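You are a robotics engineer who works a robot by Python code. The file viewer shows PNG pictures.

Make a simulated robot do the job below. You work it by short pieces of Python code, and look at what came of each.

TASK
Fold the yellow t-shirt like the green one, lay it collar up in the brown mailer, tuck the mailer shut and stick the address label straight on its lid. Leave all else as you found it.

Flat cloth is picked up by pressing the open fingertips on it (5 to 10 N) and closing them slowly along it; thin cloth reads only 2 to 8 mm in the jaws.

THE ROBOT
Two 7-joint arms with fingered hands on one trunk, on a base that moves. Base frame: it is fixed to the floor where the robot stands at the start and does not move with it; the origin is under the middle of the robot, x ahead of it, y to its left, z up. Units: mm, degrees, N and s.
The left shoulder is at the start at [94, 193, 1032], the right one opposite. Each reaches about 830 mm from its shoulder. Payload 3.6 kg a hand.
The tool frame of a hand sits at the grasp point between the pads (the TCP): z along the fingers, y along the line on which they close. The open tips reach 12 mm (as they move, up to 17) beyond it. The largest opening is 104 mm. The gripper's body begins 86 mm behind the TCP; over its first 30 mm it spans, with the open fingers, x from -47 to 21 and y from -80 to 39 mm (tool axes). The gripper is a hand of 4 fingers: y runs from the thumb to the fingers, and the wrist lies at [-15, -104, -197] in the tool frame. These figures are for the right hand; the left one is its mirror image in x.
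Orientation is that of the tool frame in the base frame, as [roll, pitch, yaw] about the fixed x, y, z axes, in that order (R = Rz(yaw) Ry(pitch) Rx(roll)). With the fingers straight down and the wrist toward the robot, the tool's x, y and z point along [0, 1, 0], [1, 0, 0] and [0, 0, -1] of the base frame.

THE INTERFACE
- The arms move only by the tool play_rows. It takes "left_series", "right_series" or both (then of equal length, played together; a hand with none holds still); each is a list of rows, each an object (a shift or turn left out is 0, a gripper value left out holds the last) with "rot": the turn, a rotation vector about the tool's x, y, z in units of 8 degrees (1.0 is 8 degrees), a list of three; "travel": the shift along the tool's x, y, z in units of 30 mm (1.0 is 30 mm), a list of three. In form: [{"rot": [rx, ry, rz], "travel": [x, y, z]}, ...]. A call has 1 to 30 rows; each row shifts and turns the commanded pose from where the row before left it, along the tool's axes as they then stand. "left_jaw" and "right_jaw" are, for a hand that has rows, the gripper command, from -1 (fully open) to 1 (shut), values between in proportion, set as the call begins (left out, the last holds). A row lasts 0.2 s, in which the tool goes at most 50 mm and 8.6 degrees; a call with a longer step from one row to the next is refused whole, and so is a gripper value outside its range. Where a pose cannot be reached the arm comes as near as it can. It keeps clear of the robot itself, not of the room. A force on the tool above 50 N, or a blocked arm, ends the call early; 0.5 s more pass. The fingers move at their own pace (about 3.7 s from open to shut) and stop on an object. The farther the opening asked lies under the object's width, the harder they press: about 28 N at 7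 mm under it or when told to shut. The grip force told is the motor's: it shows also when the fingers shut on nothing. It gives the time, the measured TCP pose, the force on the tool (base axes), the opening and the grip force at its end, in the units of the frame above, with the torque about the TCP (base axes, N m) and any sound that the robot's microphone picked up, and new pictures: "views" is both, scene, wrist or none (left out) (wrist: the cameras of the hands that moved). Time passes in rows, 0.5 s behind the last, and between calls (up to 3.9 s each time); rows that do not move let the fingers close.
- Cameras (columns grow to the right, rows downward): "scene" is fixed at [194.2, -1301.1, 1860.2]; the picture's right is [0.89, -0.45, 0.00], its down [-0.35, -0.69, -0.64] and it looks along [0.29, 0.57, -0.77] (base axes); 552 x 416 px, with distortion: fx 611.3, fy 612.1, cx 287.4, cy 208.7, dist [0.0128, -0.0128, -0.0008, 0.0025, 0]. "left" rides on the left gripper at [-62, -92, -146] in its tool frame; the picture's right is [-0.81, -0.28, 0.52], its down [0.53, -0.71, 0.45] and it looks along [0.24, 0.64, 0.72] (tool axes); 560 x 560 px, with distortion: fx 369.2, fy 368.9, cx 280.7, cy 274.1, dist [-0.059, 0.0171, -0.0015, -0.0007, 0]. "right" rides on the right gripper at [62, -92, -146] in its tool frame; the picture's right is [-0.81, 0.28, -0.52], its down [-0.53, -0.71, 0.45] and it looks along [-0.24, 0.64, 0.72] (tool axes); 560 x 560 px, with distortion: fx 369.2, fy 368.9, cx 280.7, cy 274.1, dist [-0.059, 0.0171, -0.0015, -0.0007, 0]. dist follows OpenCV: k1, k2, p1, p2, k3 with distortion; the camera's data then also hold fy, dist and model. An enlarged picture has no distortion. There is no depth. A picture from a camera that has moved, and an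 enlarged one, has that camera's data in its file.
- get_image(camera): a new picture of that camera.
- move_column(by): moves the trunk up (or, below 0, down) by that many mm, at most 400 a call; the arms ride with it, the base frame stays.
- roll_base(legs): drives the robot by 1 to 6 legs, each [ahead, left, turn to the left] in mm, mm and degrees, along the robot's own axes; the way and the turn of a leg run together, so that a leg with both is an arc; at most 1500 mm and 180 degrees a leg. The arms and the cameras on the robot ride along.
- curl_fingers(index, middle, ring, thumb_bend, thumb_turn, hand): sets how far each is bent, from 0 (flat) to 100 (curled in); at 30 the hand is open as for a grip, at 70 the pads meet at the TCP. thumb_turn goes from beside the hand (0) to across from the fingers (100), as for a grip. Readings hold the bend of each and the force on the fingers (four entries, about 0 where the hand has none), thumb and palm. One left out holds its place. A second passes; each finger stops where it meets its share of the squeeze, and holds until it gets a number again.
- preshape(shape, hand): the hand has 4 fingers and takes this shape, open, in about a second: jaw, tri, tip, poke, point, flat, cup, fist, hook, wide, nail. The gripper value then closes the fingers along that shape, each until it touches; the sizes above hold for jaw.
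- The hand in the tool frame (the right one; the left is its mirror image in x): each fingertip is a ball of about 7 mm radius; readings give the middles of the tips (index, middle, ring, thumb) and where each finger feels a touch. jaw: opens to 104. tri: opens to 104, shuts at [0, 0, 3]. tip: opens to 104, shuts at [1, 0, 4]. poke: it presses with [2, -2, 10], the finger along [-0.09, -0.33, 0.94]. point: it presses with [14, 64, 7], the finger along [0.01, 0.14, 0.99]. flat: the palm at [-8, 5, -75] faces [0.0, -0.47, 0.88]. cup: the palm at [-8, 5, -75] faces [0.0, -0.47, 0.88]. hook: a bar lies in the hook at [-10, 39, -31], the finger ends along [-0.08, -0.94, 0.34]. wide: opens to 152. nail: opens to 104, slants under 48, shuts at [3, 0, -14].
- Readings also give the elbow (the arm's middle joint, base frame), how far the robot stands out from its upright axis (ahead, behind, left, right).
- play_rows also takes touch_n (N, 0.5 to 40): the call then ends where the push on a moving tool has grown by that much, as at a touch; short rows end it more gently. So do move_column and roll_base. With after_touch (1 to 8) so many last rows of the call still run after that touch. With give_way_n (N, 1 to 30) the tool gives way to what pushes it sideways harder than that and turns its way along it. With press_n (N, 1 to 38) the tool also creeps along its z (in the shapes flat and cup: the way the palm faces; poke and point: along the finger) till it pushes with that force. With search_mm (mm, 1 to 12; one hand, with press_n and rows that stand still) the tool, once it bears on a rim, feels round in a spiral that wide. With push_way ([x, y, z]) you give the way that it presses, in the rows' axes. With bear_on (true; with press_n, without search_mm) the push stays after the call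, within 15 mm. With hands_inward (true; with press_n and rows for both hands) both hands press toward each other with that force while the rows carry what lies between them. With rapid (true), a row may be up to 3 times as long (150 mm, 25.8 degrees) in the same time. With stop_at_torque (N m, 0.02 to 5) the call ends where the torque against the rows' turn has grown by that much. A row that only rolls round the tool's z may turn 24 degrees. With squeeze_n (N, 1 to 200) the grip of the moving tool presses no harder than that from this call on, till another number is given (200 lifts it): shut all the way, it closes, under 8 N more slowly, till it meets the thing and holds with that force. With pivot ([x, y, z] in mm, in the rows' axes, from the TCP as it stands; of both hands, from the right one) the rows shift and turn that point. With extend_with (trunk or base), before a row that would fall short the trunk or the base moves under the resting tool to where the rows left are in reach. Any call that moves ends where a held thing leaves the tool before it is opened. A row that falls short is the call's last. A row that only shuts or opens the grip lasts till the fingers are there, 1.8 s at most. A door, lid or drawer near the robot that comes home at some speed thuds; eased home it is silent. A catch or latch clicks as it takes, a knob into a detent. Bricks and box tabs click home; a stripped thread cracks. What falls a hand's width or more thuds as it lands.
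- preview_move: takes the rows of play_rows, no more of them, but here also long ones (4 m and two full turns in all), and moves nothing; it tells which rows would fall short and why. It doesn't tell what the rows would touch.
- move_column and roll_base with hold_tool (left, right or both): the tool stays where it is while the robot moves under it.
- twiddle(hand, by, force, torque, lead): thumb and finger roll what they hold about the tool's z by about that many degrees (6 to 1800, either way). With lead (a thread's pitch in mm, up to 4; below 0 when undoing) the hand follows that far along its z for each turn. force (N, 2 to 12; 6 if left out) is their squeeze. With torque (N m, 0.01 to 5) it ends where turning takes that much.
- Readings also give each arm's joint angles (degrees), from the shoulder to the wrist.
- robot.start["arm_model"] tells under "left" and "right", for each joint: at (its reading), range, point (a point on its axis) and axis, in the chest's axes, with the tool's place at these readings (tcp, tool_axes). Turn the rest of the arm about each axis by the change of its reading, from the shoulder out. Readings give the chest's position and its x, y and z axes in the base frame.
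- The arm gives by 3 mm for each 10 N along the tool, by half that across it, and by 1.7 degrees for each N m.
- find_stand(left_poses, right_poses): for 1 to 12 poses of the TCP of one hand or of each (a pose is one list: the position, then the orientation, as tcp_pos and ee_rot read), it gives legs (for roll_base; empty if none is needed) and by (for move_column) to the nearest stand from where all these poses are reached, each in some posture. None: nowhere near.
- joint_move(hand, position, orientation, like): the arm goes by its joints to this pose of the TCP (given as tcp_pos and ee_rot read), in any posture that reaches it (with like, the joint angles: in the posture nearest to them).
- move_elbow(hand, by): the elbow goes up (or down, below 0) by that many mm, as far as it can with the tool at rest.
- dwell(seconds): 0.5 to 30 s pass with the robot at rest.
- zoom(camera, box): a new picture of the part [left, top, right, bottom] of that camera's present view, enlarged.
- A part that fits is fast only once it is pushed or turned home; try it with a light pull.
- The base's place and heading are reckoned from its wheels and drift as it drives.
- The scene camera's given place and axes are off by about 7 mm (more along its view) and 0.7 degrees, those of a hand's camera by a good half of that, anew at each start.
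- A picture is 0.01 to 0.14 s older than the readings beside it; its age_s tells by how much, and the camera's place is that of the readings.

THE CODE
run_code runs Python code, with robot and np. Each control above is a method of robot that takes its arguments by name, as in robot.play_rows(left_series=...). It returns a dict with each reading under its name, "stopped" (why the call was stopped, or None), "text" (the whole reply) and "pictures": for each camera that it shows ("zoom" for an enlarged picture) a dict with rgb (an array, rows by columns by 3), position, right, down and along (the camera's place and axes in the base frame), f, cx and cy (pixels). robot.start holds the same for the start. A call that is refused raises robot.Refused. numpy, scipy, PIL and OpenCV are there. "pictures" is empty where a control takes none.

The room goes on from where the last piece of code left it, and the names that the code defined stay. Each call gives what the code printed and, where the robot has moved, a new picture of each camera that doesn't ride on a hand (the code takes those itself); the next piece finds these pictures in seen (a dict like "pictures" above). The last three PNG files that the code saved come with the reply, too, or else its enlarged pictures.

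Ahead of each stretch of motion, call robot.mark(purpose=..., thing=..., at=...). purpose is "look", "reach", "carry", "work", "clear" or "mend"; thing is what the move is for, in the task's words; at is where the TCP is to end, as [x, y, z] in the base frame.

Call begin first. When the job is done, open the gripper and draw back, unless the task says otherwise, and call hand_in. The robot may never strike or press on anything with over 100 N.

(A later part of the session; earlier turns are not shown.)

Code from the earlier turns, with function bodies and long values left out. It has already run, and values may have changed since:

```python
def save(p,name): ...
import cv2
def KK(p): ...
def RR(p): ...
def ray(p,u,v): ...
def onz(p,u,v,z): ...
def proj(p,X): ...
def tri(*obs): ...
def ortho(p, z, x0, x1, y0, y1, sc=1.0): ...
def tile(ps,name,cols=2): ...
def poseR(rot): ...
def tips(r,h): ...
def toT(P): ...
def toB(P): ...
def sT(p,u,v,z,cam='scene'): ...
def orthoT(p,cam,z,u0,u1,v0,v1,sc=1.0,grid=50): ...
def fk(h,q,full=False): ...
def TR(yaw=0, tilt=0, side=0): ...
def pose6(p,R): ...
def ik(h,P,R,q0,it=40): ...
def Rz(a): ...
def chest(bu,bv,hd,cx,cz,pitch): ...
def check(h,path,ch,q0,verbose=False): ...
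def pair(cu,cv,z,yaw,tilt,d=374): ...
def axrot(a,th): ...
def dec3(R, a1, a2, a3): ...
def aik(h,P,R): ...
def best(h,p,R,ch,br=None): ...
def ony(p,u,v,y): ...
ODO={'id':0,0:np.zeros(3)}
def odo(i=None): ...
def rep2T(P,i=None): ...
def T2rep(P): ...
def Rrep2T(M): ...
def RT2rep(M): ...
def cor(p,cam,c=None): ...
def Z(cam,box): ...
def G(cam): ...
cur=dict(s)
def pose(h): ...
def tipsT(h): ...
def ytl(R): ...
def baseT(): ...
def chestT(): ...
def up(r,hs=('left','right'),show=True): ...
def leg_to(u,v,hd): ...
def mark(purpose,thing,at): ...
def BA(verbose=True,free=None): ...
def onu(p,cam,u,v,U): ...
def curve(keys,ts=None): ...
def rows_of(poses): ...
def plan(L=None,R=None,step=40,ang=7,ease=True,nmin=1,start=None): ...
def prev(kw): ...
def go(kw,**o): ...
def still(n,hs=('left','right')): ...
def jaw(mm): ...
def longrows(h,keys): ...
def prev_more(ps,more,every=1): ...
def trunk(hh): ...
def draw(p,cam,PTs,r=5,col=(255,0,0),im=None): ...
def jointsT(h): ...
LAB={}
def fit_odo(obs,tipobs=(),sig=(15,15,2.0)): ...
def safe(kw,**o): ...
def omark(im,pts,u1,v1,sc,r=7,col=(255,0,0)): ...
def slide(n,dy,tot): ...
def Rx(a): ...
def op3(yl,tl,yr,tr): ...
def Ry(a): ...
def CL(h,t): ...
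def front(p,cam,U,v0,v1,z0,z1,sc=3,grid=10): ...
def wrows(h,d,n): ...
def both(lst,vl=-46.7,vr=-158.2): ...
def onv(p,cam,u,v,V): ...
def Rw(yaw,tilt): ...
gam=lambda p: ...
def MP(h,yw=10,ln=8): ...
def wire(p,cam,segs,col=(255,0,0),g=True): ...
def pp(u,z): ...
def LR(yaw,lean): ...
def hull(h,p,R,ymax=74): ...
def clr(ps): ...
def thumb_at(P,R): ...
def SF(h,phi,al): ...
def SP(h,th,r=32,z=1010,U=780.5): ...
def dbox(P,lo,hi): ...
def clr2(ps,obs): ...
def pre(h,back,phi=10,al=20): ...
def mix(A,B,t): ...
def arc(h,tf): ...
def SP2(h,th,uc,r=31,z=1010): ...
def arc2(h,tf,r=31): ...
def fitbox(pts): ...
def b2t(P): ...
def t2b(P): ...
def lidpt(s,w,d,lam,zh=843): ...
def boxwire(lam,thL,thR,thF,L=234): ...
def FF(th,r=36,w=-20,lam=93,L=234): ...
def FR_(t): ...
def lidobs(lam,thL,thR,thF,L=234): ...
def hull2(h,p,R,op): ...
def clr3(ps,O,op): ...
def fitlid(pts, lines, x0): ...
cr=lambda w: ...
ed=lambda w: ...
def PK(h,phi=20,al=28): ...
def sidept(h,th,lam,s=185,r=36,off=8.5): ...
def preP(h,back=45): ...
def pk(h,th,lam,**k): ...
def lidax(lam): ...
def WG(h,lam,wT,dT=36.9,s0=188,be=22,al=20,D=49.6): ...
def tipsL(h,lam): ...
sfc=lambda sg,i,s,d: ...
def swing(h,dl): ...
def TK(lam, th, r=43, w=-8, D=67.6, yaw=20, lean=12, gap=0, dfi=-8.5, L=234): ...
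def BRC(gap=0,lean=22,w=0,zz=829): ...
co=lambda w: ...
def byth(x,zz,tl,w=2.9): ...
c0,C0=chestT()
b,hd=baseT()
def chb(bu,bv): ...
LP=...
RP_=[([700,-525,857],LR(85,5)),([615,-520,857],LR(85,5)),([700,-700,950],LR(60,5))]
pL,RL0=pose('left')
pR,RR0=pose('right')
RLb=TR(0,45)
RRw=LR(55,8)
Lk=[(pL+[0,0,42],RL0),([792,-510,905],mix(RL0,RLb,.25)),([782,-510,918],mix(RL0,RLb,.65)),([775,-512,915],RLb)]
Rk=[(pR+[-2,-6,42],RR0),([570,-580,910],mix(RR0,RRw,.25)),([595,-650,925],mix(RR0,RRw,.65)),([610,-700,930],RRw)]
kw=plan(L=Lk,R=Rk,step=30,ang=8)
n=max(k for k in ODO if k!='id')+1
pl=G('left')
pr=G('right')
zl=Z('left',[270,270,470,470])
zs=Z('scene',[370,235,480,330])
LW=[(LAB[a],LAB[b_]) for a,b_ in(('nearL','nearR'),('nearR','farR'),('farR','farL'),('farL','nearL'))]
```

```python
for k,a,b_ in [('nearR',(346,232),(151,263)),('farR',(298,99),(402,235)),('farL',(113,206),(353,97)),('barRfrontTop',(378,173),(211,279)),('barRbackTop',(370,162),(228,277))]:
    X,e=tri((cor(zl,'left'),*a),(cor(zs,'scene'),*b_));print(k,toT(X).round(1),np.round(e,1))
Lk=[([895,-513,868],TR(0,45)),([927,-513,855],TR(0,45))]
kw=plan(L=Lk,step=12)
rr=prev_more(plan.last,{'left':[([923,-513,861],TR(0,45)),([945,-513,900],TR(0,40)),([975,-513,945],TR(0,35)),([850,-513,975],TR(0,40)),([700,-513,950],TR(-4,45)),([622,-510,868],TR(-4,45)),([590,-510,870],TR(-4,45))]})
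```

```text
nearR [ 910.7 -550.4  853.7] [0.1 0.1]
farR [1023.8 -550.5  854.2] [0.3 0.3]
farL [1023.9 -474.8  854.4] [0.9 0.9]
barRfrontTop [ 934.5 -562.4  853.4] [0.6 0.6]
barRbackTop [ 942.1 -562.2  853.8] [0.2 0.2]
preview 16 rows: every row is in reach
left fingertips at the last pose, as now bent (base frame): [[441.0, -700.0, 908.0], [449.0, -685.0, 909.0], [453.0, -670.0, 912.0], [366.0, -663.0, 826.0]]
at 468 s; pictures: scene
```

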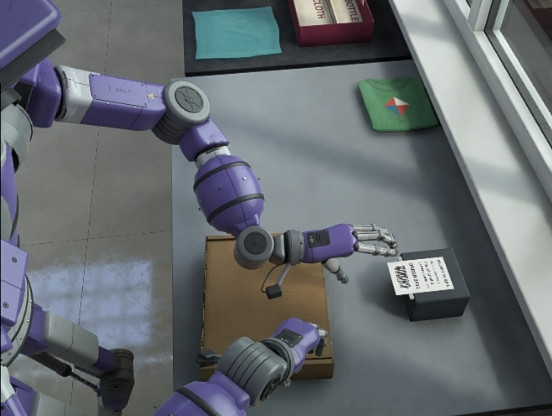

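```python
mark('reach','address label',[926,-515,858])
kw=plan(L=[([880,-515,882],TR(0,45)),([902,-515,861],TR(0,45))],step=6)
r=safe(kw,left_jaw=jaw(22),squeeze_n=10)
print(tipsT('left'))
kw=plan(L=[([914,-515,858.5],TR(0,45)),([926,-515,858],TR(0,45))],step=7)
r=safe(kw)
print(tipsT('left'))
zl=Z('left',[200,220,420,440]);zs=Z('scene',[360,235,470,330]);zr=Z('right',[270,130,390,250])
tile([zl,zs,gam(zr)],'w.png',3)
```

```text
t 470.7 stopped: None {}
  * ["left joints allow a turn about the tool's z of: [70.0, -70.0]"]
  left [ 902.4 -515.4  860.4] ytl [-0.2 44.8  0. ] F [-0.4  0.7 -0.1] open 22.0 grip 0.1 ff [0.0, 0.1, 0.1, 0.0, 0.0, 0.0] q [ 73.  12. -95.  58. 144.  54. -62.] elb [ 521. -314. 1071.]
[[ 917.7 -521.1  870. ]
 [ 917.4 -504.4  870.6]
 [ 917.1 -488.6  872.4]
 [ 891.1 -515.4  845. ]]
t 471.9 stopped: None {}
  * ["left joints allow a turn about the tool's z of: [60.0, -40.0]"]
  left [ 926.2 -513.9  858.3] ytl [ 0.5 45.3 -0.1] F [-0.7  0.9 -0.4] open 22.0 grip 0.1 ff [0.1, 0.0, 0.0, 0.0, 0.0, 0.0] q [ 74.   7. -94.  47. 142.  49. -58.] elb [ 525. -339. 1073.]
[[ 941.5 -519.4  868. ]
 [ 941.  -502.7  868.6]
 [ 940.5 -486.9  870.4]
 [ 915.  -514.1  842.8]]
at 472 s; pictures: scene, w.png
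```

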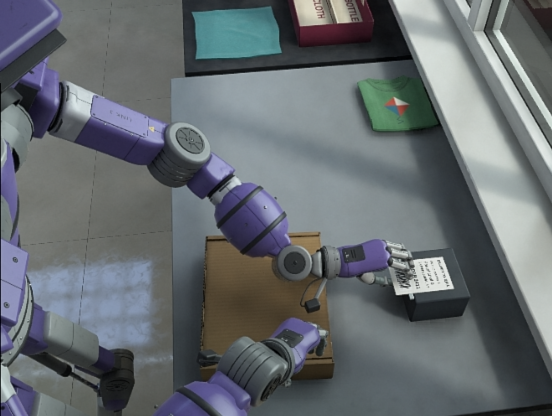

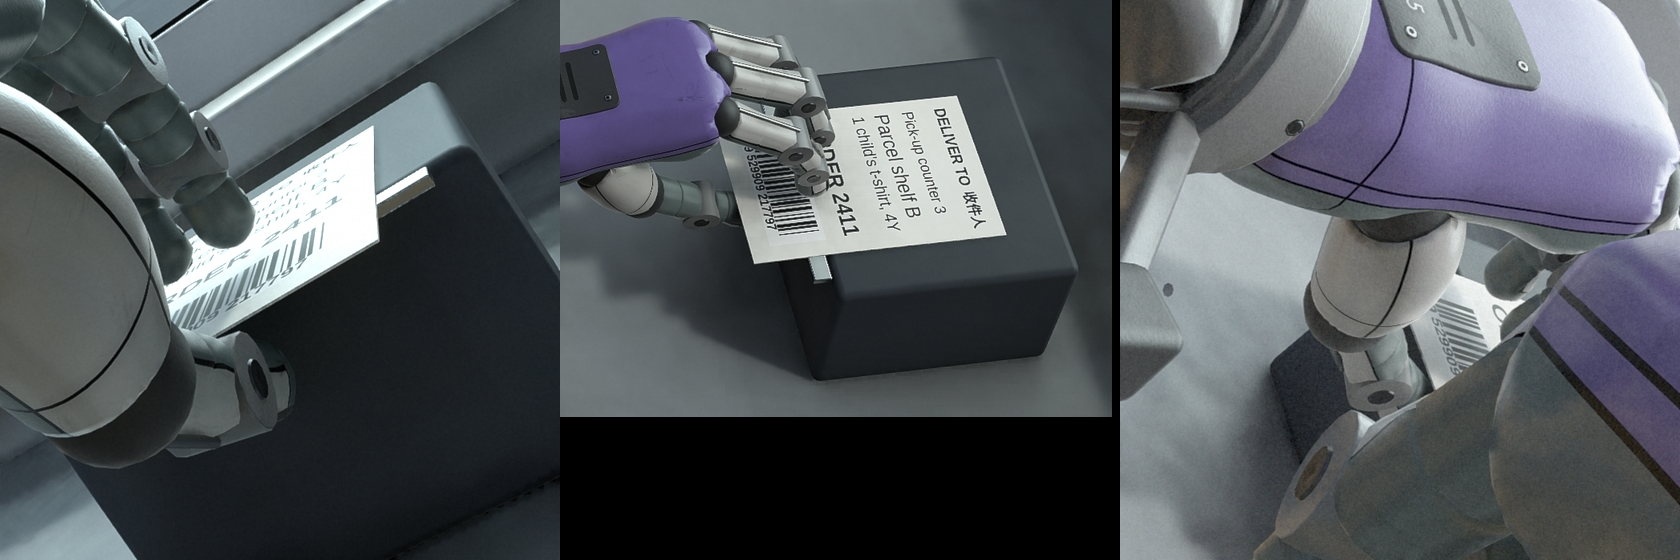

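```python
p,R=pose('left')
rows=wrows('left',np.array([921,p[1],860.5])-p,4)+still(4)['left_series']
r=up(robot.play_rows(left_series=rows,left_jaw=1,squeeze_n=10),['left'])
print(tipsT('left'))
zl=Z('left',[200,220,420,440]);zs=Z('scene',[360,235,470,330])
tile([zl,zs],'w.png',2)
```

```text
t 473.7 stopped: None {}
  * ['left_mean force: [1.1, 0.33, 4.11]', 'left_touch: [[-5.5, 4.7, 6.3], [13.7, 5.9, 9.7], [28.2, 2.9, 4.1], [-0.5, -2.7, -7.6]]', 'right_mean force: [0.61, -0.3, -0.24]', "left joints allow a turn about the tool's z of: [60.0, -50.0]"]
  left [ 921.5 -514.6  863. ] ytl [ 0.2 45.7  0.1] F [0.8 0.8 5.3] open 1.4 grip 9.8 ff [4.6, 4.2, 4.0, 0.0, 6.9, 0.0] q [ 74.   9. -94.  50. 142.  51. -59.] elb [ 524. -332. 1073.]
[[ 930.4 -520.5  865.5]
 [ 930.9 -504.1  866.5]
 [ 927.5 -487.1  867.1]
 [ 919.9 -514.3  858. ]]
at 474 s; pictures: scene, w.png
```

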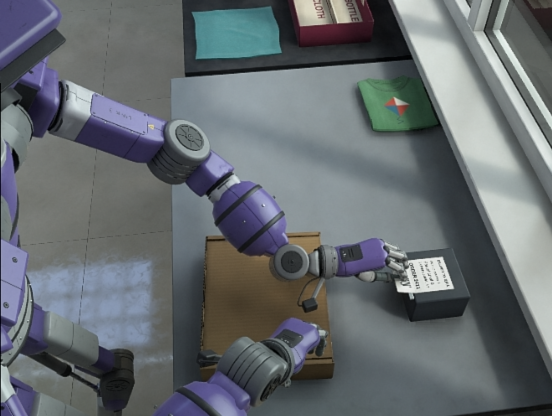

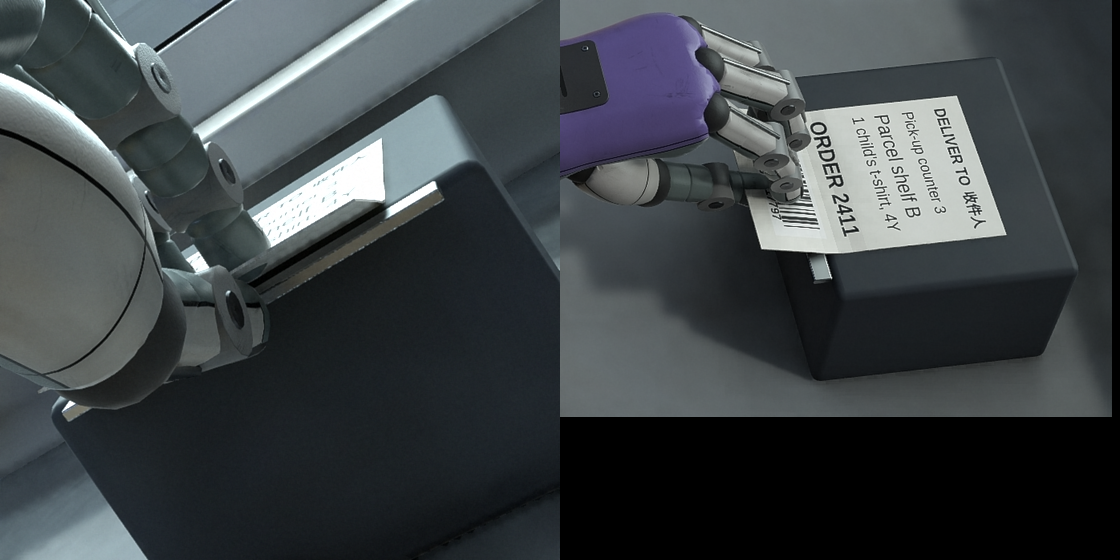

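```python
mark('carry','address label',[965,-514.6,940])
kw=plan(L=[([924,-514.6,872],TR(0,45)),([933,-514.6,888],TR(0,44))],step=5)
r=safe(kw)
zl=Z('left',[200,200,480,480]);zs=Z('scene',[360,225,470,330])
tile([zl,zs],'w.png',2)
```

```text
t 475.4 stopped: None {}
  * ['left_touch: [[-6.0, 1.6, 2.1], [10.9, 1.5, 2.5], -, [0.3, 1.3, 3.6]]', "left joints allow a turn about the tool's z of: [110.0, -50.0]"]
  left [ 932.7 -514.4  885.1] ytl [ 0.3 43.4 -0.3] F [-1.3  1.3 -0.4] open 0.3 grip 9.9 ff [3.7, 3.0, 0.0, 0.0, 8.0, 0.1] q [ 75.  10. -89.  54. 147.  48. -67.] elb [ 529. -323. 1081.]
at 475 s; pictures: scene, w.png
```

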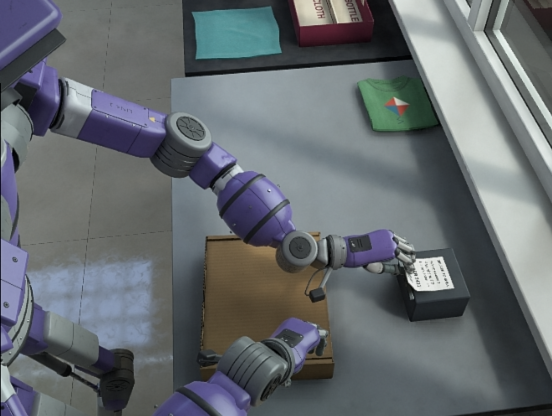

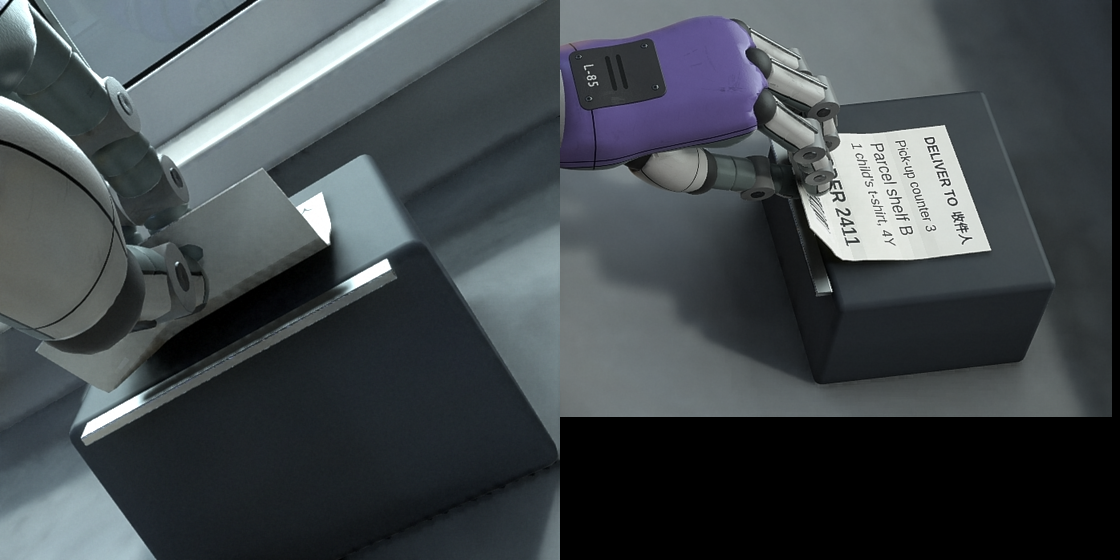

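```python
kw=plan(L=[([945,-514.6,910],TR(0,44)),([953,-514.6,935],TR(0,45)),([950,-514.6,965],TR(0,46))],step=9)
r=safe(kw)
zl=Z('left',[160,160,560,560]);zs=Z('scene',[370,190,490,330]);pr=G('right')
tile([zl,zs,gam(pr)],'w.png',3)
```

```text
t 477.8 stopped: None {}
  * ['left_touch: [[-6.2, 1.7, 1.2], [9.6, 1.3, 2.6], -, [-0.1, 1.7, 3.1]]', "left joints allow a turn about the tool's z of: [120.0, -70.0]"]
  left [ 950.8 -514.8  965.6] ytl [-0.1 46.  -0. ] F [-0.5  0.8 -0.2] open 0.3 grip 10.4 ff [4.4, 2.8, 0.0, 0.0, 8.2, 0.0] q [ 79.  14. -83.  64. 152.  50. -79.] elb [ 540. -301. 1104.]
at 478 s; pictures: scene, w.png
```

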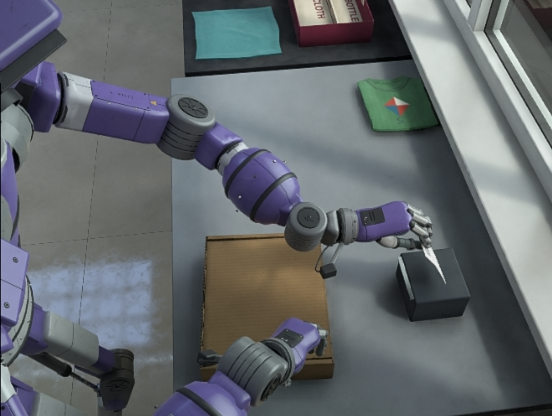

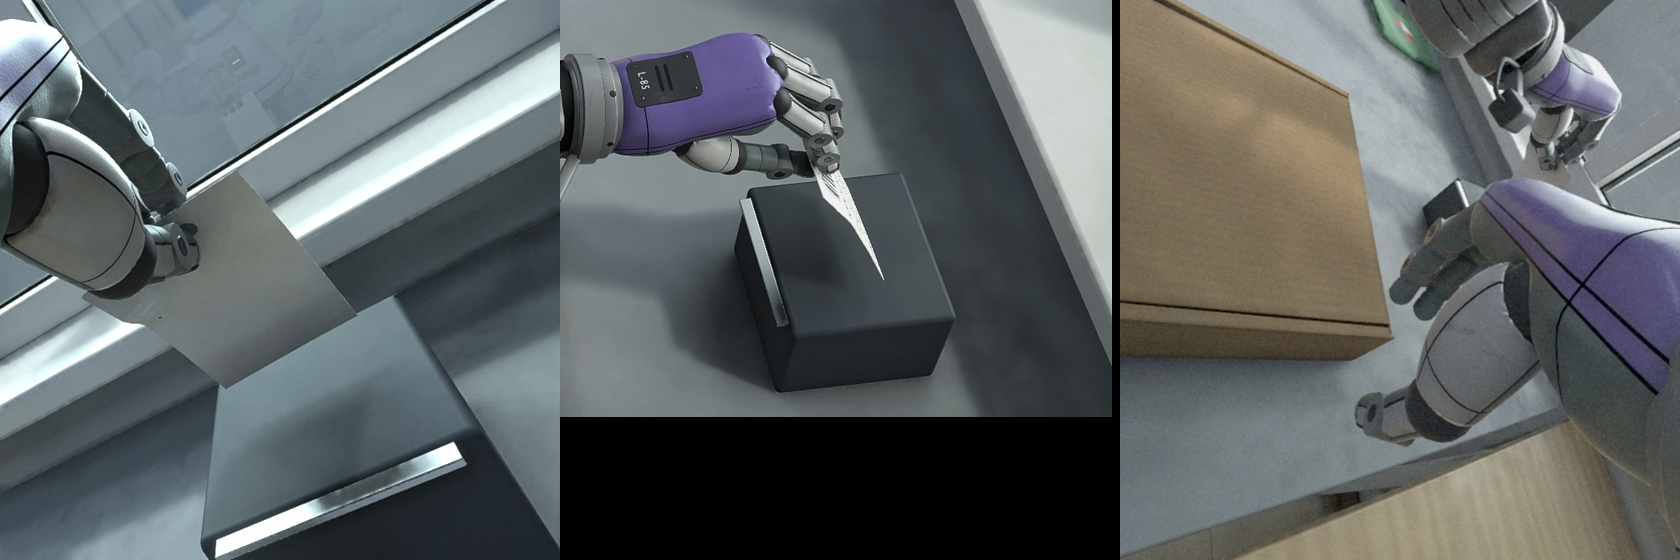

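```python
X,e=tri((cor(zl,'left'),357,314),(cor(zs,'scene'),324,279));farR=toT(X);print('farR',farR,e)
X,e=tri((cor(zl,'left'),240,171),(cor(zs,'scene'),262,197));nearR=toT(X);print('nearR',nearR,e,np.linalg.norm(farR-nearR))
def ray(p,cam,u,v):
    q=cor(p,cam);o=toT(q['position']);P=sT(p,u,v,700,cam);d=(P-o)/np.linalg.norm(P-o)
    return o,d*np.sign((toB(o+d)-q['position'])@np.array(q['along']))
def at_dist(p,cam,u,v,A,dist,near):
    o,d=ray(p,cam,u,v);bb=d@(o-A);cc=(o-A)@(o-A)-dist**2;s_=np.sqrt(max(bb*bb-cc,0));c=[o+d*(-bb+k*s_) for k in(1,-1)]
    return min(c,key=lambda P:np.linalg.norm(P-near))
farL=at_dist(zl,'left',227,387,farR,76,farR+[0,76,0]);nearL=at_dist(zl,'left',82,296,nearR,76,nearR+[0,76,0]);print(farL,nearL)
p,R=pose('left');HL={k:R.T@(v-p) for k,v in dict(nearL=nearL,nearR=nearR,farR=farR,farL=farL).items()};print(HL)
z2=Z('scene',[190,215,270,280]);z3=Z('scene',[280,330,360,395]);z6=Z('scene',[285,205,365,270]);zr=Z('right',[0,0,300,380])
tile([gam(z2),gam(z6),gam(z3),gam(zr)],'z.png',2)
```

```text
farR [1003.1 -552.6  878.5] [0.3 0.3]
nearR [ 945.9 -551.4  974.8] [0.4 0.4] 112.04434554656054
Traceback (most recent call last):
  File "code186", line 7, in at_dist
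    o,d=ray(p,cam,u,v);bb=d@(o-A);cc=(o-A)@(o-A)-dist**2;s_=np.sqrt(max(bb*bb-cc,0));c=[o+d*(-bb+k*s_) for k in(1,-1)]
        ~~~^^^^^^^^^^^
  File "code186", line 4, in ray
    q=cor(p,cam);o=toT(q['position']);P=sT(p,u,v,700,cam);d=(P-o)/np.linalg.norm(P-o)
                                        ~~^^^^^^^^^^^^^^^
  File "code9", line 7, in sT
    def sT(p,u,v,z,cam='scene'): return toT(onz(cor(p,cam),u,v,z))
                                            ~~~^^^^^^^^^^^^^^^^^^
  File "code3", line 14, in onz
    o,r=ray(p,u,v);return o+r*(z-o[2])/r[2]
        ~~~^^^^^^^
TypeError: ray() missing 1 required positional argument: 'v'
at 478 s; pictures: none, as the robot has not moved
```

```python
def ray(p,u,v):
    xd=(u-p['cx'])/p['f'];yd=(v-p['cy'])/p.get('fy',p['f']);d=p.get('dist');d=np.zeros(5) if d is None else d
    x,y=xd,yd
    for _ in range(20):
        r2=x*x+y*y;k=1+d[0]*r2+d[1]*r2*r2
        x,y=(xd-2*d[2]*x*y-d[3]*(r2+2*x*x))/k,(yd-d[2]*(r2+2*y*y)-2*d[3]*x*y)/k
    r=RR(p).T@np.array([x,y,1.]);return np.array(p['position'],float),r/np.linalg.norm(r)
X,e=tri((cor(zl,'left'),357,314),(cor(zs,'scene'),324,279));print('check',toT(X),e)
def at_dist(p,cam,u,v,A,dist,near):
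    o,d=ray(cor(p,cam),u,v);d=toT(o+d)-toT(o);o=toT(o);bb=d@(o-A);cc=(o-A)@(o-A)-dist**2;s_=np.sqrt(max(bb*bb-cc,0));c=[o+d*(-bb+k*s_) for k in(1,-1)]
    return min(c,key=lambda P:np.linalg.norm(P-near))
farL=at_dist(zl,'left',227,387,farR,76,farR+[0,76,0]);nearL=at_dist(zl,'left',82,296,nearR,76,nearR+[0,76,0]);print(farL,nearL)
p,R=pose('left');HL={k:R.T@(v-p) for k,v in dict(nearL=nearL,nearR=nearR,farR=farR,farL=farL).items()};print(HL)
z2=Z('scene',[190,215,270,280]);z3=Z('scene',[280,330,360,395]);z6=Z('scene',[285,205,365,270]);zr=Z('right',[0,0,300,380])
tile([gam(z2),gam(z6),gam(z3),gam(zr)],'z.png',2)
```

```text
check [1003.1 -552.6  878.5] [0.3 0.3]
[1003.9 -476.6  875. ] [ 941.  -475.9  966.8]
{'nearL': array([38.9, -6. , -8. ]), 'nearR': array([-36.5,   3.3,  -9.8]), 'farR': array([-37.6, -26.3,  98.2]), 'farL': array([ 38.3, -28.4, 101. ])}
at 478 s; pictures: z.png
```

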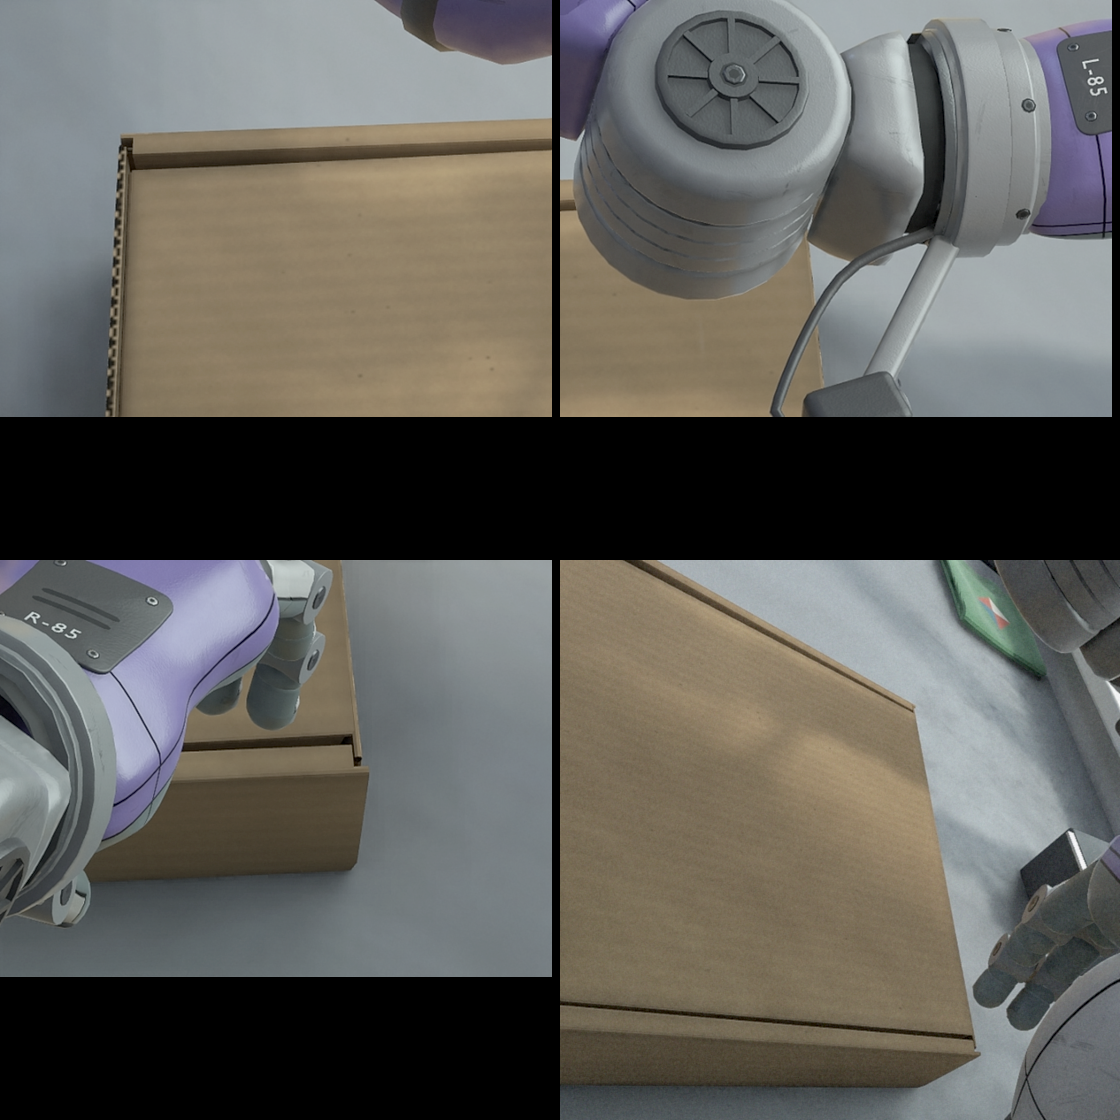

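```python
FL=sT(z2,121,135,845);BR=sT(z3,368,209,845);BRb=sT(z3,354,308,780);BLr=sT(zr,354,146,845,'right');BRr=sT(zr,420,494,845,'right');print(FL,BR,BRb,BLr,BRr)
BX=fitbox(dict(FL=FL,BR=(BR+BRb)/2));print(t2b(BLr),t2b(BRr),t2b(sT(z2,551,118,845)))
def LL(ang,rad,tl,lift=0):
    a=np.radians(ang);return (b2t([-60-rad*np.cos(a),-0.3,844.5+lift+rad*np.sin(a)]),TR(BX[2],tl))
Lk=[([880,-515,972],TR(-1,47)),([740,-514,968],TR(-3,49)),LL(55,103,50,12)]
pR,RR0=pose('right');RW=Rz(BX[2])@LR(90,3)
Rk=[(pR+(b2t([-85,-125,915])-pR)*t,mix(RR0,RW,t)) for t in(.3,.7,1)]
kw=plan(L=Lk,R=Rk,step=26,ang=7);print(clr(plan.last))
rr=prev_more(plan.last,{'left':[LL(55,103,50),LL(40,101.5,51),LL(25,100,52),LL(14,99.5,52),LL(14,99.5,52)],'right':[Rk[-1]]*3+[(b2t([-95,-60,890]),RW),(b2t([-95,0,855]),RW)]})
mark('carry','address label',LL(14,99.5,52)[0])
r=safe(kw,right_jaw=jaw(30))
zl=Z('left',[160,160,560,560]);zs=Z('scene',[190,220,340,370]);pr=G('right')
p,R=pose('left');c={k:p+R@v for k,v in HL.items()};print({k:t2b(v).round(1).tolist() for k,v in c.items()})
TG=[(b2t([a[0],a[1],844]),b2t([b_[0],b_[1],844])) for a,b_ in(((-60,38),(-60,-38)),((-60,-38),(-174,-38)),((-174,-38),(-174,38)),((-174,38),(-60,38)))]
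W=boxwire(0,90,90,90)[:4]+TG
tile([wire(zl,'left',W),wire(zs,'scene',W),wire(pr,'right',W)],'w.png',3)
```

```text
[ 552.2 -353.9  845. ] [ 768.5 -669.8  845. ] [ 768.3 -669.2  780. ] [ 790.2 -373.2  845. ] [ 767.8 -669.7  845. ]
box [ 778.5 -520.8   -4.4] res [ 0.4 -0.6 -0.4  0.6]
[  0.4 148.1 845. ] [   0.8 -149.3  845. ] [-98.  148.9 845. ]
(1002, 22)
preview 17 rows: every row is in reach
left fingertips at the last pose, as now bent (base frame): [[438.0, -696.0, 871.0], [444.0, -680.0, 870.0], [445.0, -663.0, 871.0], [433.0, -687.0, 863.0]]
right fingertips at the last pose, as now bent (base frame): [[499.0, -678.0, 851.0], [514.0, -685.0, 852.0], [530.0, -690.0, 856.0], [478.0, -743.0, 852.0]]
t 480.6 stopped: None {}
  * ['left_touch: [[-5.7, 2.0, 3.3], [10.5, 0.7, 2.2], -, [0.5, 0.8, 3.3]]', "left joints allow a turn about the tool's z of: [100.0, -130.0]", "right joints allow a turn about the tool's z of: [160.0, -150.0]"]
  left [ 659.  -511.8  940.3] ytl [-4.3 50.1 -0. ] F [-0.3  1.3 -0.5] open 0.3 grip 10.3 ff [4.4, 2.8, 0.0, 0.0, 7.5, 0.0] q [ 58.  35. -96. 122. 128.  88. -84.] elb [ 437. -196. 1039.]
  right [ 683.8 -638.8  915.1] ytl [85.7  0.1 -2.9] F [0.4 0.1 0.2] open 30.7 grip 0.0 ff [0.1, 0.0, 0.1, 0.1, 0.1, 0.0] q [ 64.  42. -53.  99.  82. -68. -46.] elb [ 458. -926. 1090.]
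{'nearL': [-129.8, 38.6, 940.8], 'nearR': [-125.2, -36.8, 949.1], 'farR': [-61.3, -37.8, 857.1], 'farL': [-60.6, 38.1, 853.7]}
at 481 s; pictures: scene, w.png
```

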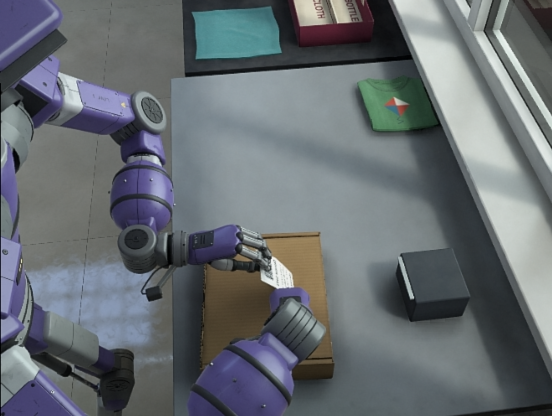

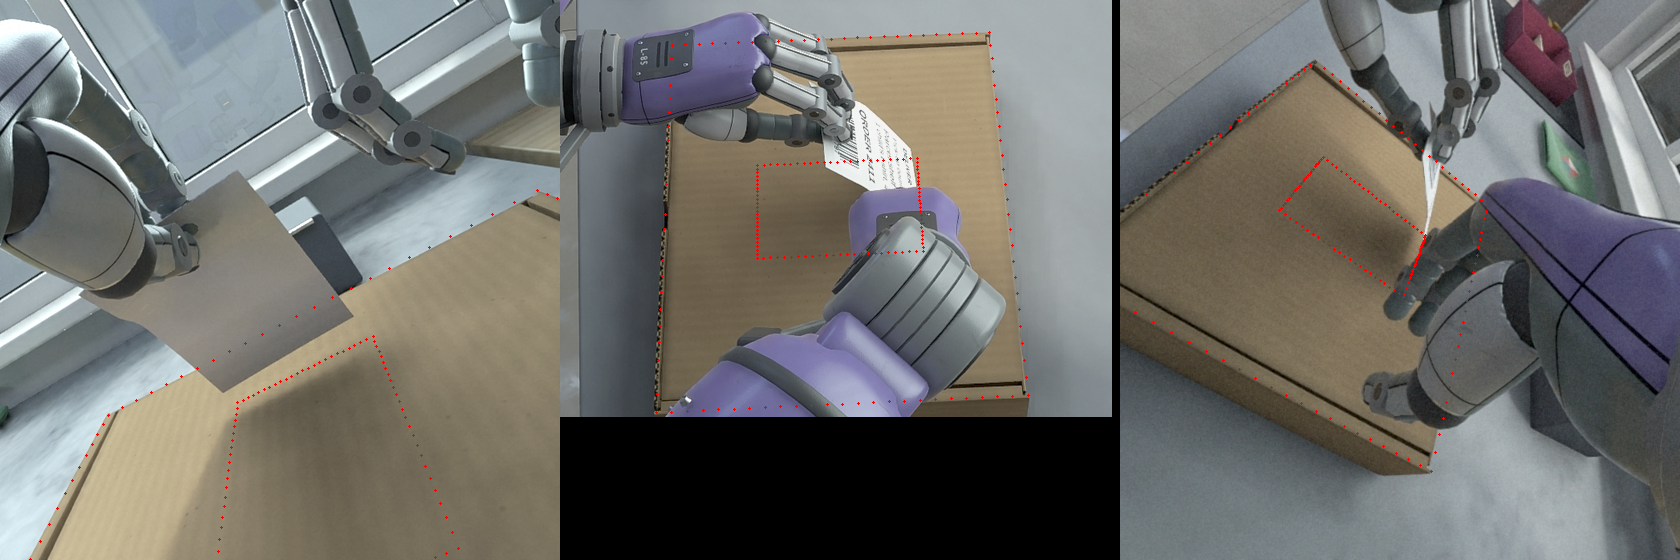

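```python
zr=Z('right',[240,80,380,300]);z7=Z('scene',[240,225,310,305])
tile([zr,z7],'z.png',2)
```

```text
at 481 s; pictures: z.png
```

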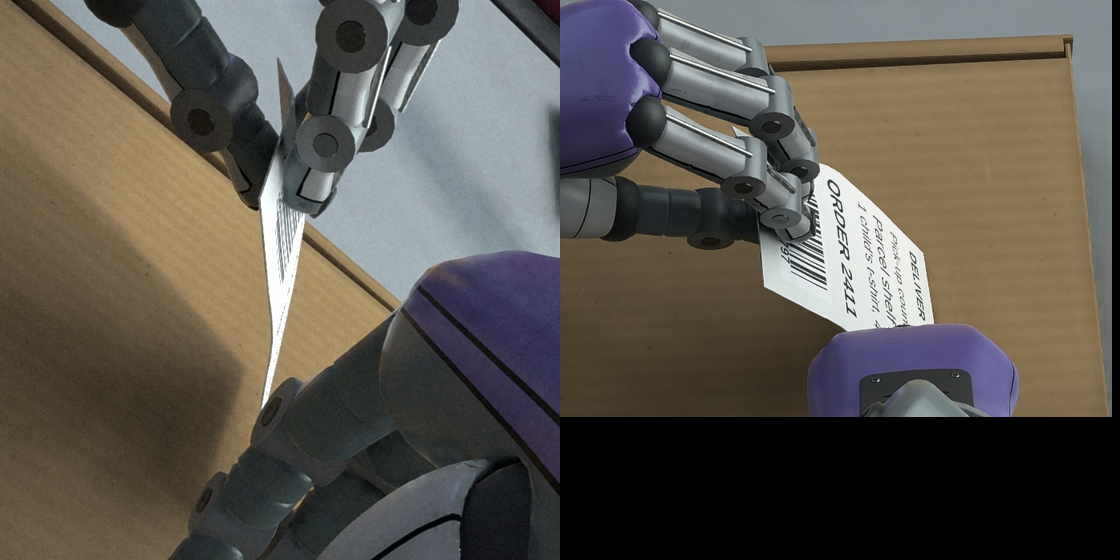

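```python
C={}
for k,obs in dict(nearL=[(zl,'left',80,293),(zr,'right',278,57),(z7,'scene',172,126)],nearR=[(zl,'left',238,171),(zr,'right',260,208),(z7,'scene',205,287)],farL=[(zl,'left',223,391),(z7,'scene',363,253)]).items():
    X,e=tri(*[(cor(p_,c_),u,v) for p_,c_,u,v in obs]);C[k]=t2b(toT(X));print(k,C[k].round(1),np.round(e,1))
fr=t2b(at_dist(zl,'left',352,316,b2t(C['farL']),76,b2t(C['farL']+[0,-76,0])));print('farR',fr.round(1))
ax=(C['farL']+fr)/2-(C['nearL']+C['nearR'])/2;print(ax,np.linalg.norm(ax),np.degrees(np.arcsin(ax[1]/np.linalg.norm(ax))))
```

```text
nearL [-133.7   36.8  942.7] [0.7 0.7 0.6]
nearR [-122.9  -36.2  948.8] [0.2 0.2 0.4]
farL [-64.5  39.3 854.4] [0. 0.]
farR [-70.3 -36.2 861.4]
[ 60.9   1.3 -87.8] 106.88152267747819 0.6868746385091556
at 481 s; pictures: none, as the robot has not moved
```

```python
def LL(ang,rad,tl,lift=0):
    a=np.radians(ang);return (b2t([-56-rad*np.cos(a),-0.8,844+lift+rad*np.sin(a)]),TR(BX[2]-0.3,tl))
kw=plan(L=[LL(53,103,50),LL(40,102,51),LL(26,101.5,52),LL(15,101,52)],step=9,ang=5)
r=safe(kw,touch_n=4)
print(t2b(tipsT('left')))
zl=Z('left',[160,160,560,560]);zs=Z('scene',[190,220,340,370]);pr=G('right')
tile([wire(zl,'left',W),wire(zs,'scene',W),wire(pr,'right',W)],'w.png',3)
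b_=orthoT(pr,'right',844,560,760,-620,-420,3,grid=0);tile([b_],'o.png',1)
```

```text
t 484.3 stopped: None {}
  * ['left_touch: [[-7.6, 1.8, 2.2], [10.6, 1.2, 1.0], -, [0.9, 1.2, 3.7]]', "left joints allow a turn about the tool's z of: [110.0, -140.0]"]
  left [ 625.7 -509.7  870. ] ytl [-4.8 52.1 -0. ] F [-0.7  1.1 -0.1] open 0.6 grip 9.8 ff [4.3, 2.9, 0.1, 0.1, 7.5, 0.0] q [  50.   32. -102.  110.  116.   88.  -74.] elb [ 410. -206. 1014.]
[[-146.8   -7.2  872.8]
 [-147.    10.7  873.4]
 [-151.7   27.1  871.7]
 [-154.3   -0.8  864.9]]
at 484 s; pictures: scene, w.png, o.png
```

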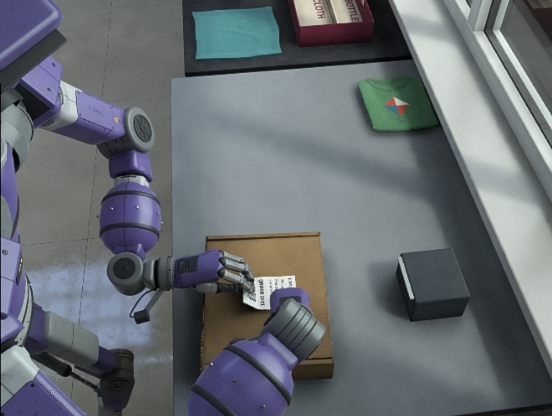

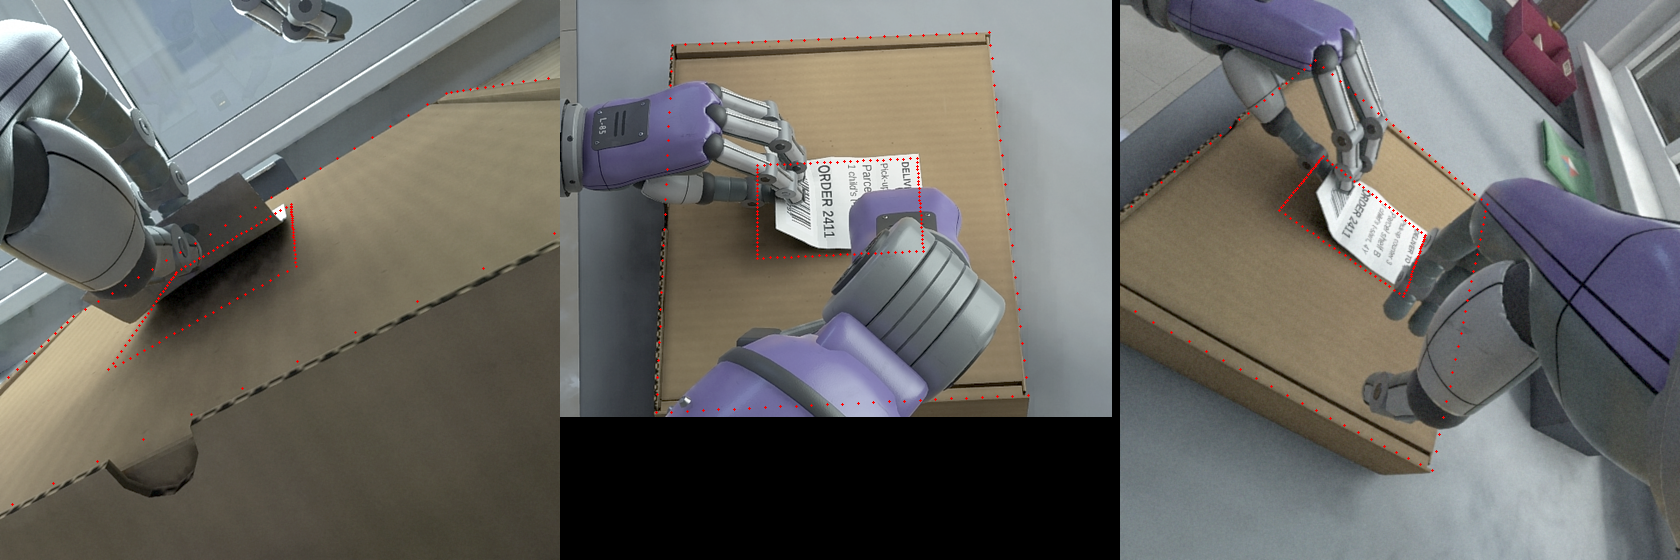

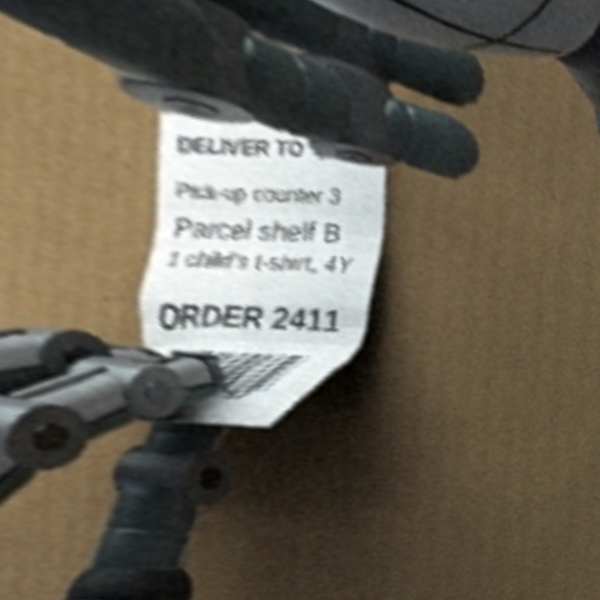

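```python
z7=Z('scene',[240,260,310,315]);zr=Z('right',[180,160,330,310])
def orthoB(p,cam,z,x0,x1,w0,w1,sc):
    q=cor(p,cam);xs=np.arange(x1,x0,-1/sc);ws=np.arange(w1,w0,-1/sc);X,Wd=np.meshgrid(xs,ws,indexing='ij')
    P=toB(b2t(np.stack([X.ravel(),Wd.ravel(),np.full(X.size,z)],1)));uv=proj(q,P).astype(np.float32)
    im=cv2.remap(np.asarray(p['rgb']).astype(np.uint8),uv[:,0].reshape(X.shape),uv[:,1].reshape(X.shape),cv2.INTER_CUBIC)
    ov=im.copy()
    for g in np.arange(np.ceil(x0/10)*10,x1,10):
        r_=int(round((x1-g)*sc));cv2.line(ov,(0,r_),(im.shape[1],r_),(255,0,0),1);cv2.putText(im,str(int(g)),(2,r_-2),0,0.35,(0,0,255),1)
    for g in np.arange(np.ceil(w0/10)*10,w1,10):
        r_=int(round((w1-g)*sc));cv2.line(ov,(r_,0),(r_,im.shape[0]),(255,0,0),1);cv2.putText(im,str(int(g)),(r_+2,12),0,0.35,(0,0,255),1)
    return cv2.addWeighted(ov,0.3,im,0.7,0)
tile([orthoB(z7,'scene',844,-190,-40,-60,60,5),orthoB(zr,'right',844,-190,-40,-60,60,5)],'o.png',2)
```

```text
at 484 s; pictures: o.png
```

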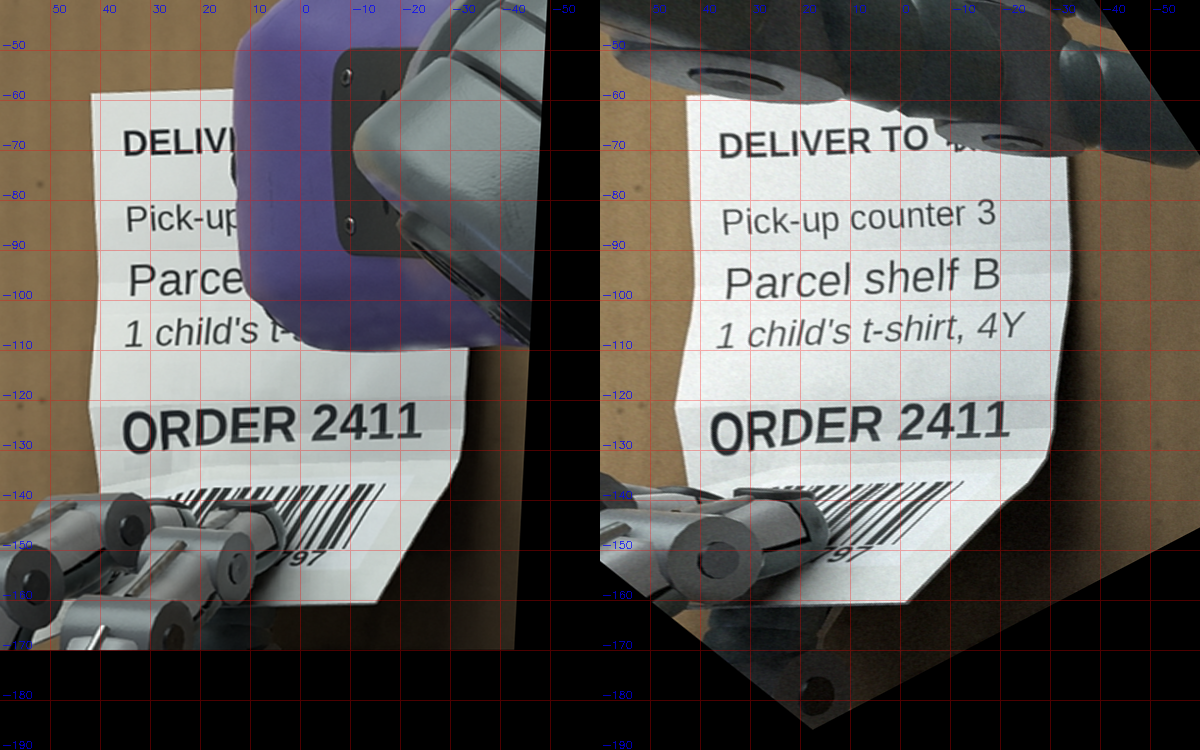

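```python
pL,RL0=pose('left');RW=Rz(BX[2])@LR(90,1)
pL1=pL+Rz(BX[2])@[-2.5,1.0,3];RL1=Rz(2.3)@RL0
mark('work','address label',b2t([-66,3,855]))
kw=plan(L=[(pL+(pL1-pL)*t,mix(RL0,RL1,t)) for t in(.5,.9,1)],R=[(b2t([-72,-55,895]),RW),(b2t([-65,-2,872]),RW),(b2t([-64,3.5,860]),RW)],step=20,ang=5);print(clr(plan.last))
r=safe(kw)
r=up(robot.play_rows(right_series=wrows('right',[0,0,-9],3),touch_n=2.5),['right'])
r=up(robot.play_rows(**still(3,('right',)),press_n=3.5),['right'])
print(t2b(tipsT('right')))
pr=G('right');zl=Z('left',[160,160,560,560])
tile([zl,pr,orthoB(pr,'right',844,-190,-40,-60,60,3.7)],'w.png',3)
```

```text
(768, 17)
t 486.5 stopped: None {}
  * ['left_touch: [[-7.4, 1.7, 2.8], [10.9, 0.3, 3.2], -, [0.2, 1.0, 2.9]]', "left joints allow a turn about the tool's z of: [110.0, -140.0]", "right joints allow a turn about the tool's z of: [160.0, -60.0]"]
  left [ 623.9 -509.2  873.7] ytl [-2.2 52.1 -0.2] F [ 0.1  0.8 -0.5] open 0.6 grip 9.9 ff [4.1, 3.0, 0.1, 0.0, 7.6, 0.0] q [  49.   31. -101.  110.  116.   91.  -76.] elb [ 408. -212. 1009.]
  right [ 715.6 -512.5  859.5] ytl [85.6  0.1 -1.1] F [ 0.5 -0.2  0. ] open 30.7 grip 0.1 ff [0.0, 0.1, 0.0, 0.1, 0.0, 0.1] q [ 67.  19. -60.  78.  73. -64. -44.] elb [ 506. -813. 1062.]
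t 487.7 stopped: stopped in row 3 (right hand): the force on the tool changed by as much as was asked; the commanded pose now lies on the row's line, as far along as the tool got {}
  * ['left_touch: [[-7.1, 0.7, 2.8], [10.4, 0.7, 3.1], -, [-0.4, 0.7, 2.4]]', 'right_touch: [-, -, -, [3.9, -26.1, 11.8]]', "right joints allow a turn about the tool's z of: [160.0, -60.0]", "stopped in row 3 (right hand): the force on the tool changed by as much as was asked; the commanded pose now lies on the row's line, as far along as the tool got"]
  right [ 715.5 -512.4  857.6] ytl [85.6  0.1 -1.1] F [-0.   0.1  0.8] open 31.0 grip 0.0 ff [0.0, 0.0, 0.1, 0.0, 1.0, 0.0] q [ 67.  19. -60.  78.  72. -64. -44.] elb [ 505. -813. 1061.]
t 488.8 stopped: None {}
  * ['left_mean force: [0.08, 0.49, -0.29]', 'left_touch: [[-6.3, 0.2, 3.1], [11.1, 1.3, 3.3], -, [-0.5, -0.2, 3.1]]', 'right_mean force: [-0.19, 0.02, 3.35]', 'right_touch: [-, -, -, [3.4, -25.9, 12.4]]', "right joints allow a turn about the tool's z of: [160.0, -60.0]"]
  right [ 715.6 -512.3  857.8] ytl [85.6 -0.  -1.2] F [-0.1  0.3  5.4] open 29.9 grip 0.1 ff [0.0, 0.1, 0.0, 0.0, 5.5, 0.0] q [ 67.  19. -60.  78.  72. -64. -44.] elb [ 506. -813. 1061.]
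[[-69.8  25.7 853.5]
 [-52.4  24.6 854.1]
 [-35.6  26.9 858.8]
 [-63.2 -19.5 854.9]]
at 489 s; pictures: scene, w.png
```

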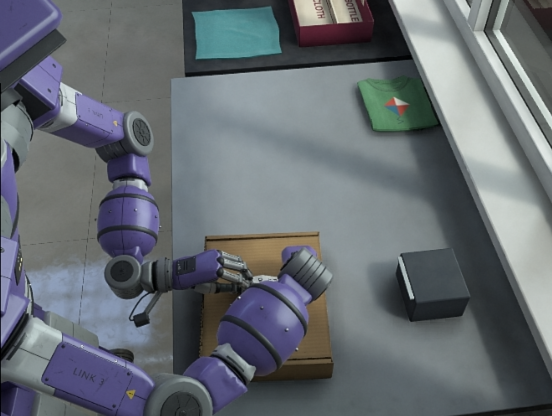

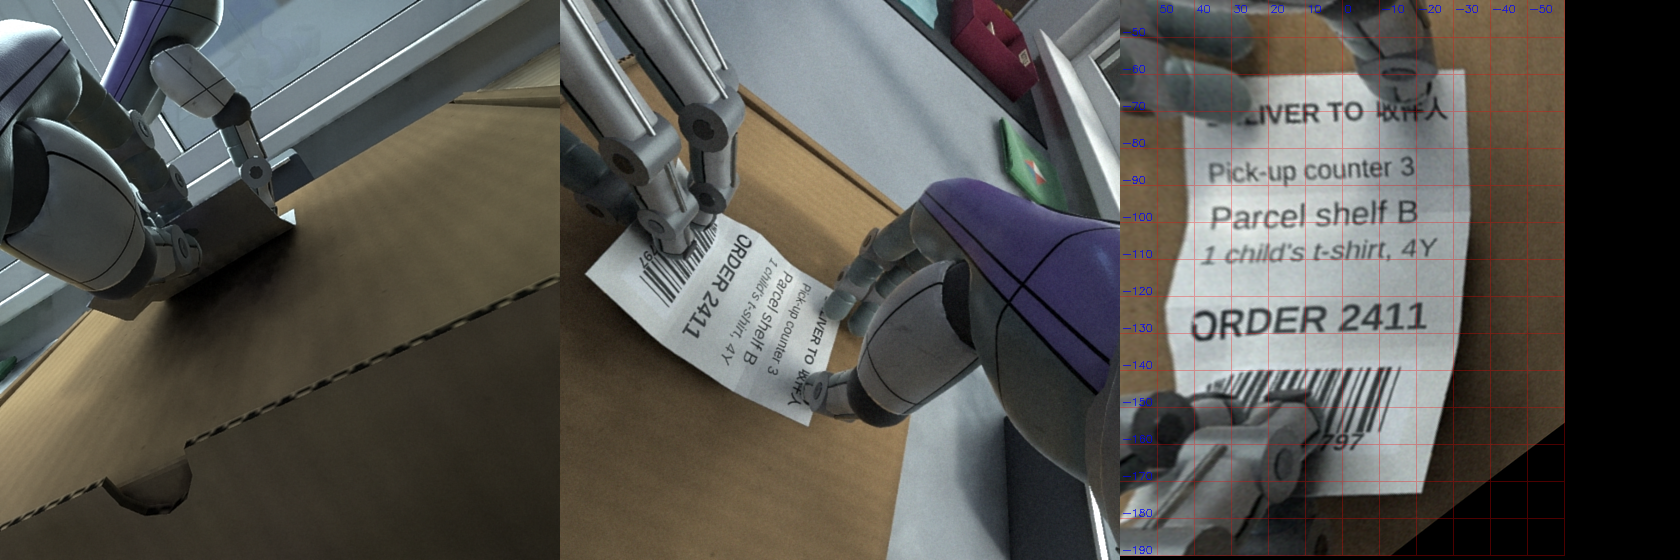

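```python
p,R=pose('right');RW2=Rz(BX[2])@Ry(-1)@TR(90,-2.5)
zz=p[2]-0.5
kw=plan(R=[(b2t([-68,3.5,zz]),RW2),(b2t([-88,3,zz]),RW2),(b2t([-108,2.3,zz-0.3]),RW2)],step=6,ang=2);print(len(kw['right_series']))
r=safe(kw,press_n=3.5)
print(t2b(tipsT('right')))
pr=G('right');zl=Z('left',[160,160,560,560])
tile([zl,pr,orthoB(pr,'right',844,-190,-40,-60,60,3.7)],'w.png',3)
```

```text
9
t 491.1 stopped: None {}
  * ['left_touch: [[-6.5, 1.8, 1.1], [11.0, -0.2, 1.1], -, [0.4, -1.0, 5.5]]', 'right_touch: [[10.7, 22.7, 11.9], -, -, -]', "right joints allow a turn about the tool's z of: [150.0, -130.0]"]
  right [ 672.3 -509.8  858.8] ytl [85.2 -2.3 -1. ] F [2.7 0.1 4.6] open 30.7 grip 0.0 ff [4.9, 0.2, 0.1, 0.0, 0.1, 0.1] q [ 64.  22. -62.  89.  66. -65. -34.] elb [ 491. -829. 1053.]
[[-113.1   24.7  853.6]
 [ -95.7   23.6  854.2]
 [ -78.9   26.   858.7]
 [-106.8  -20.5  856.8]]
at 491 s; pictures: scene, w.png
```

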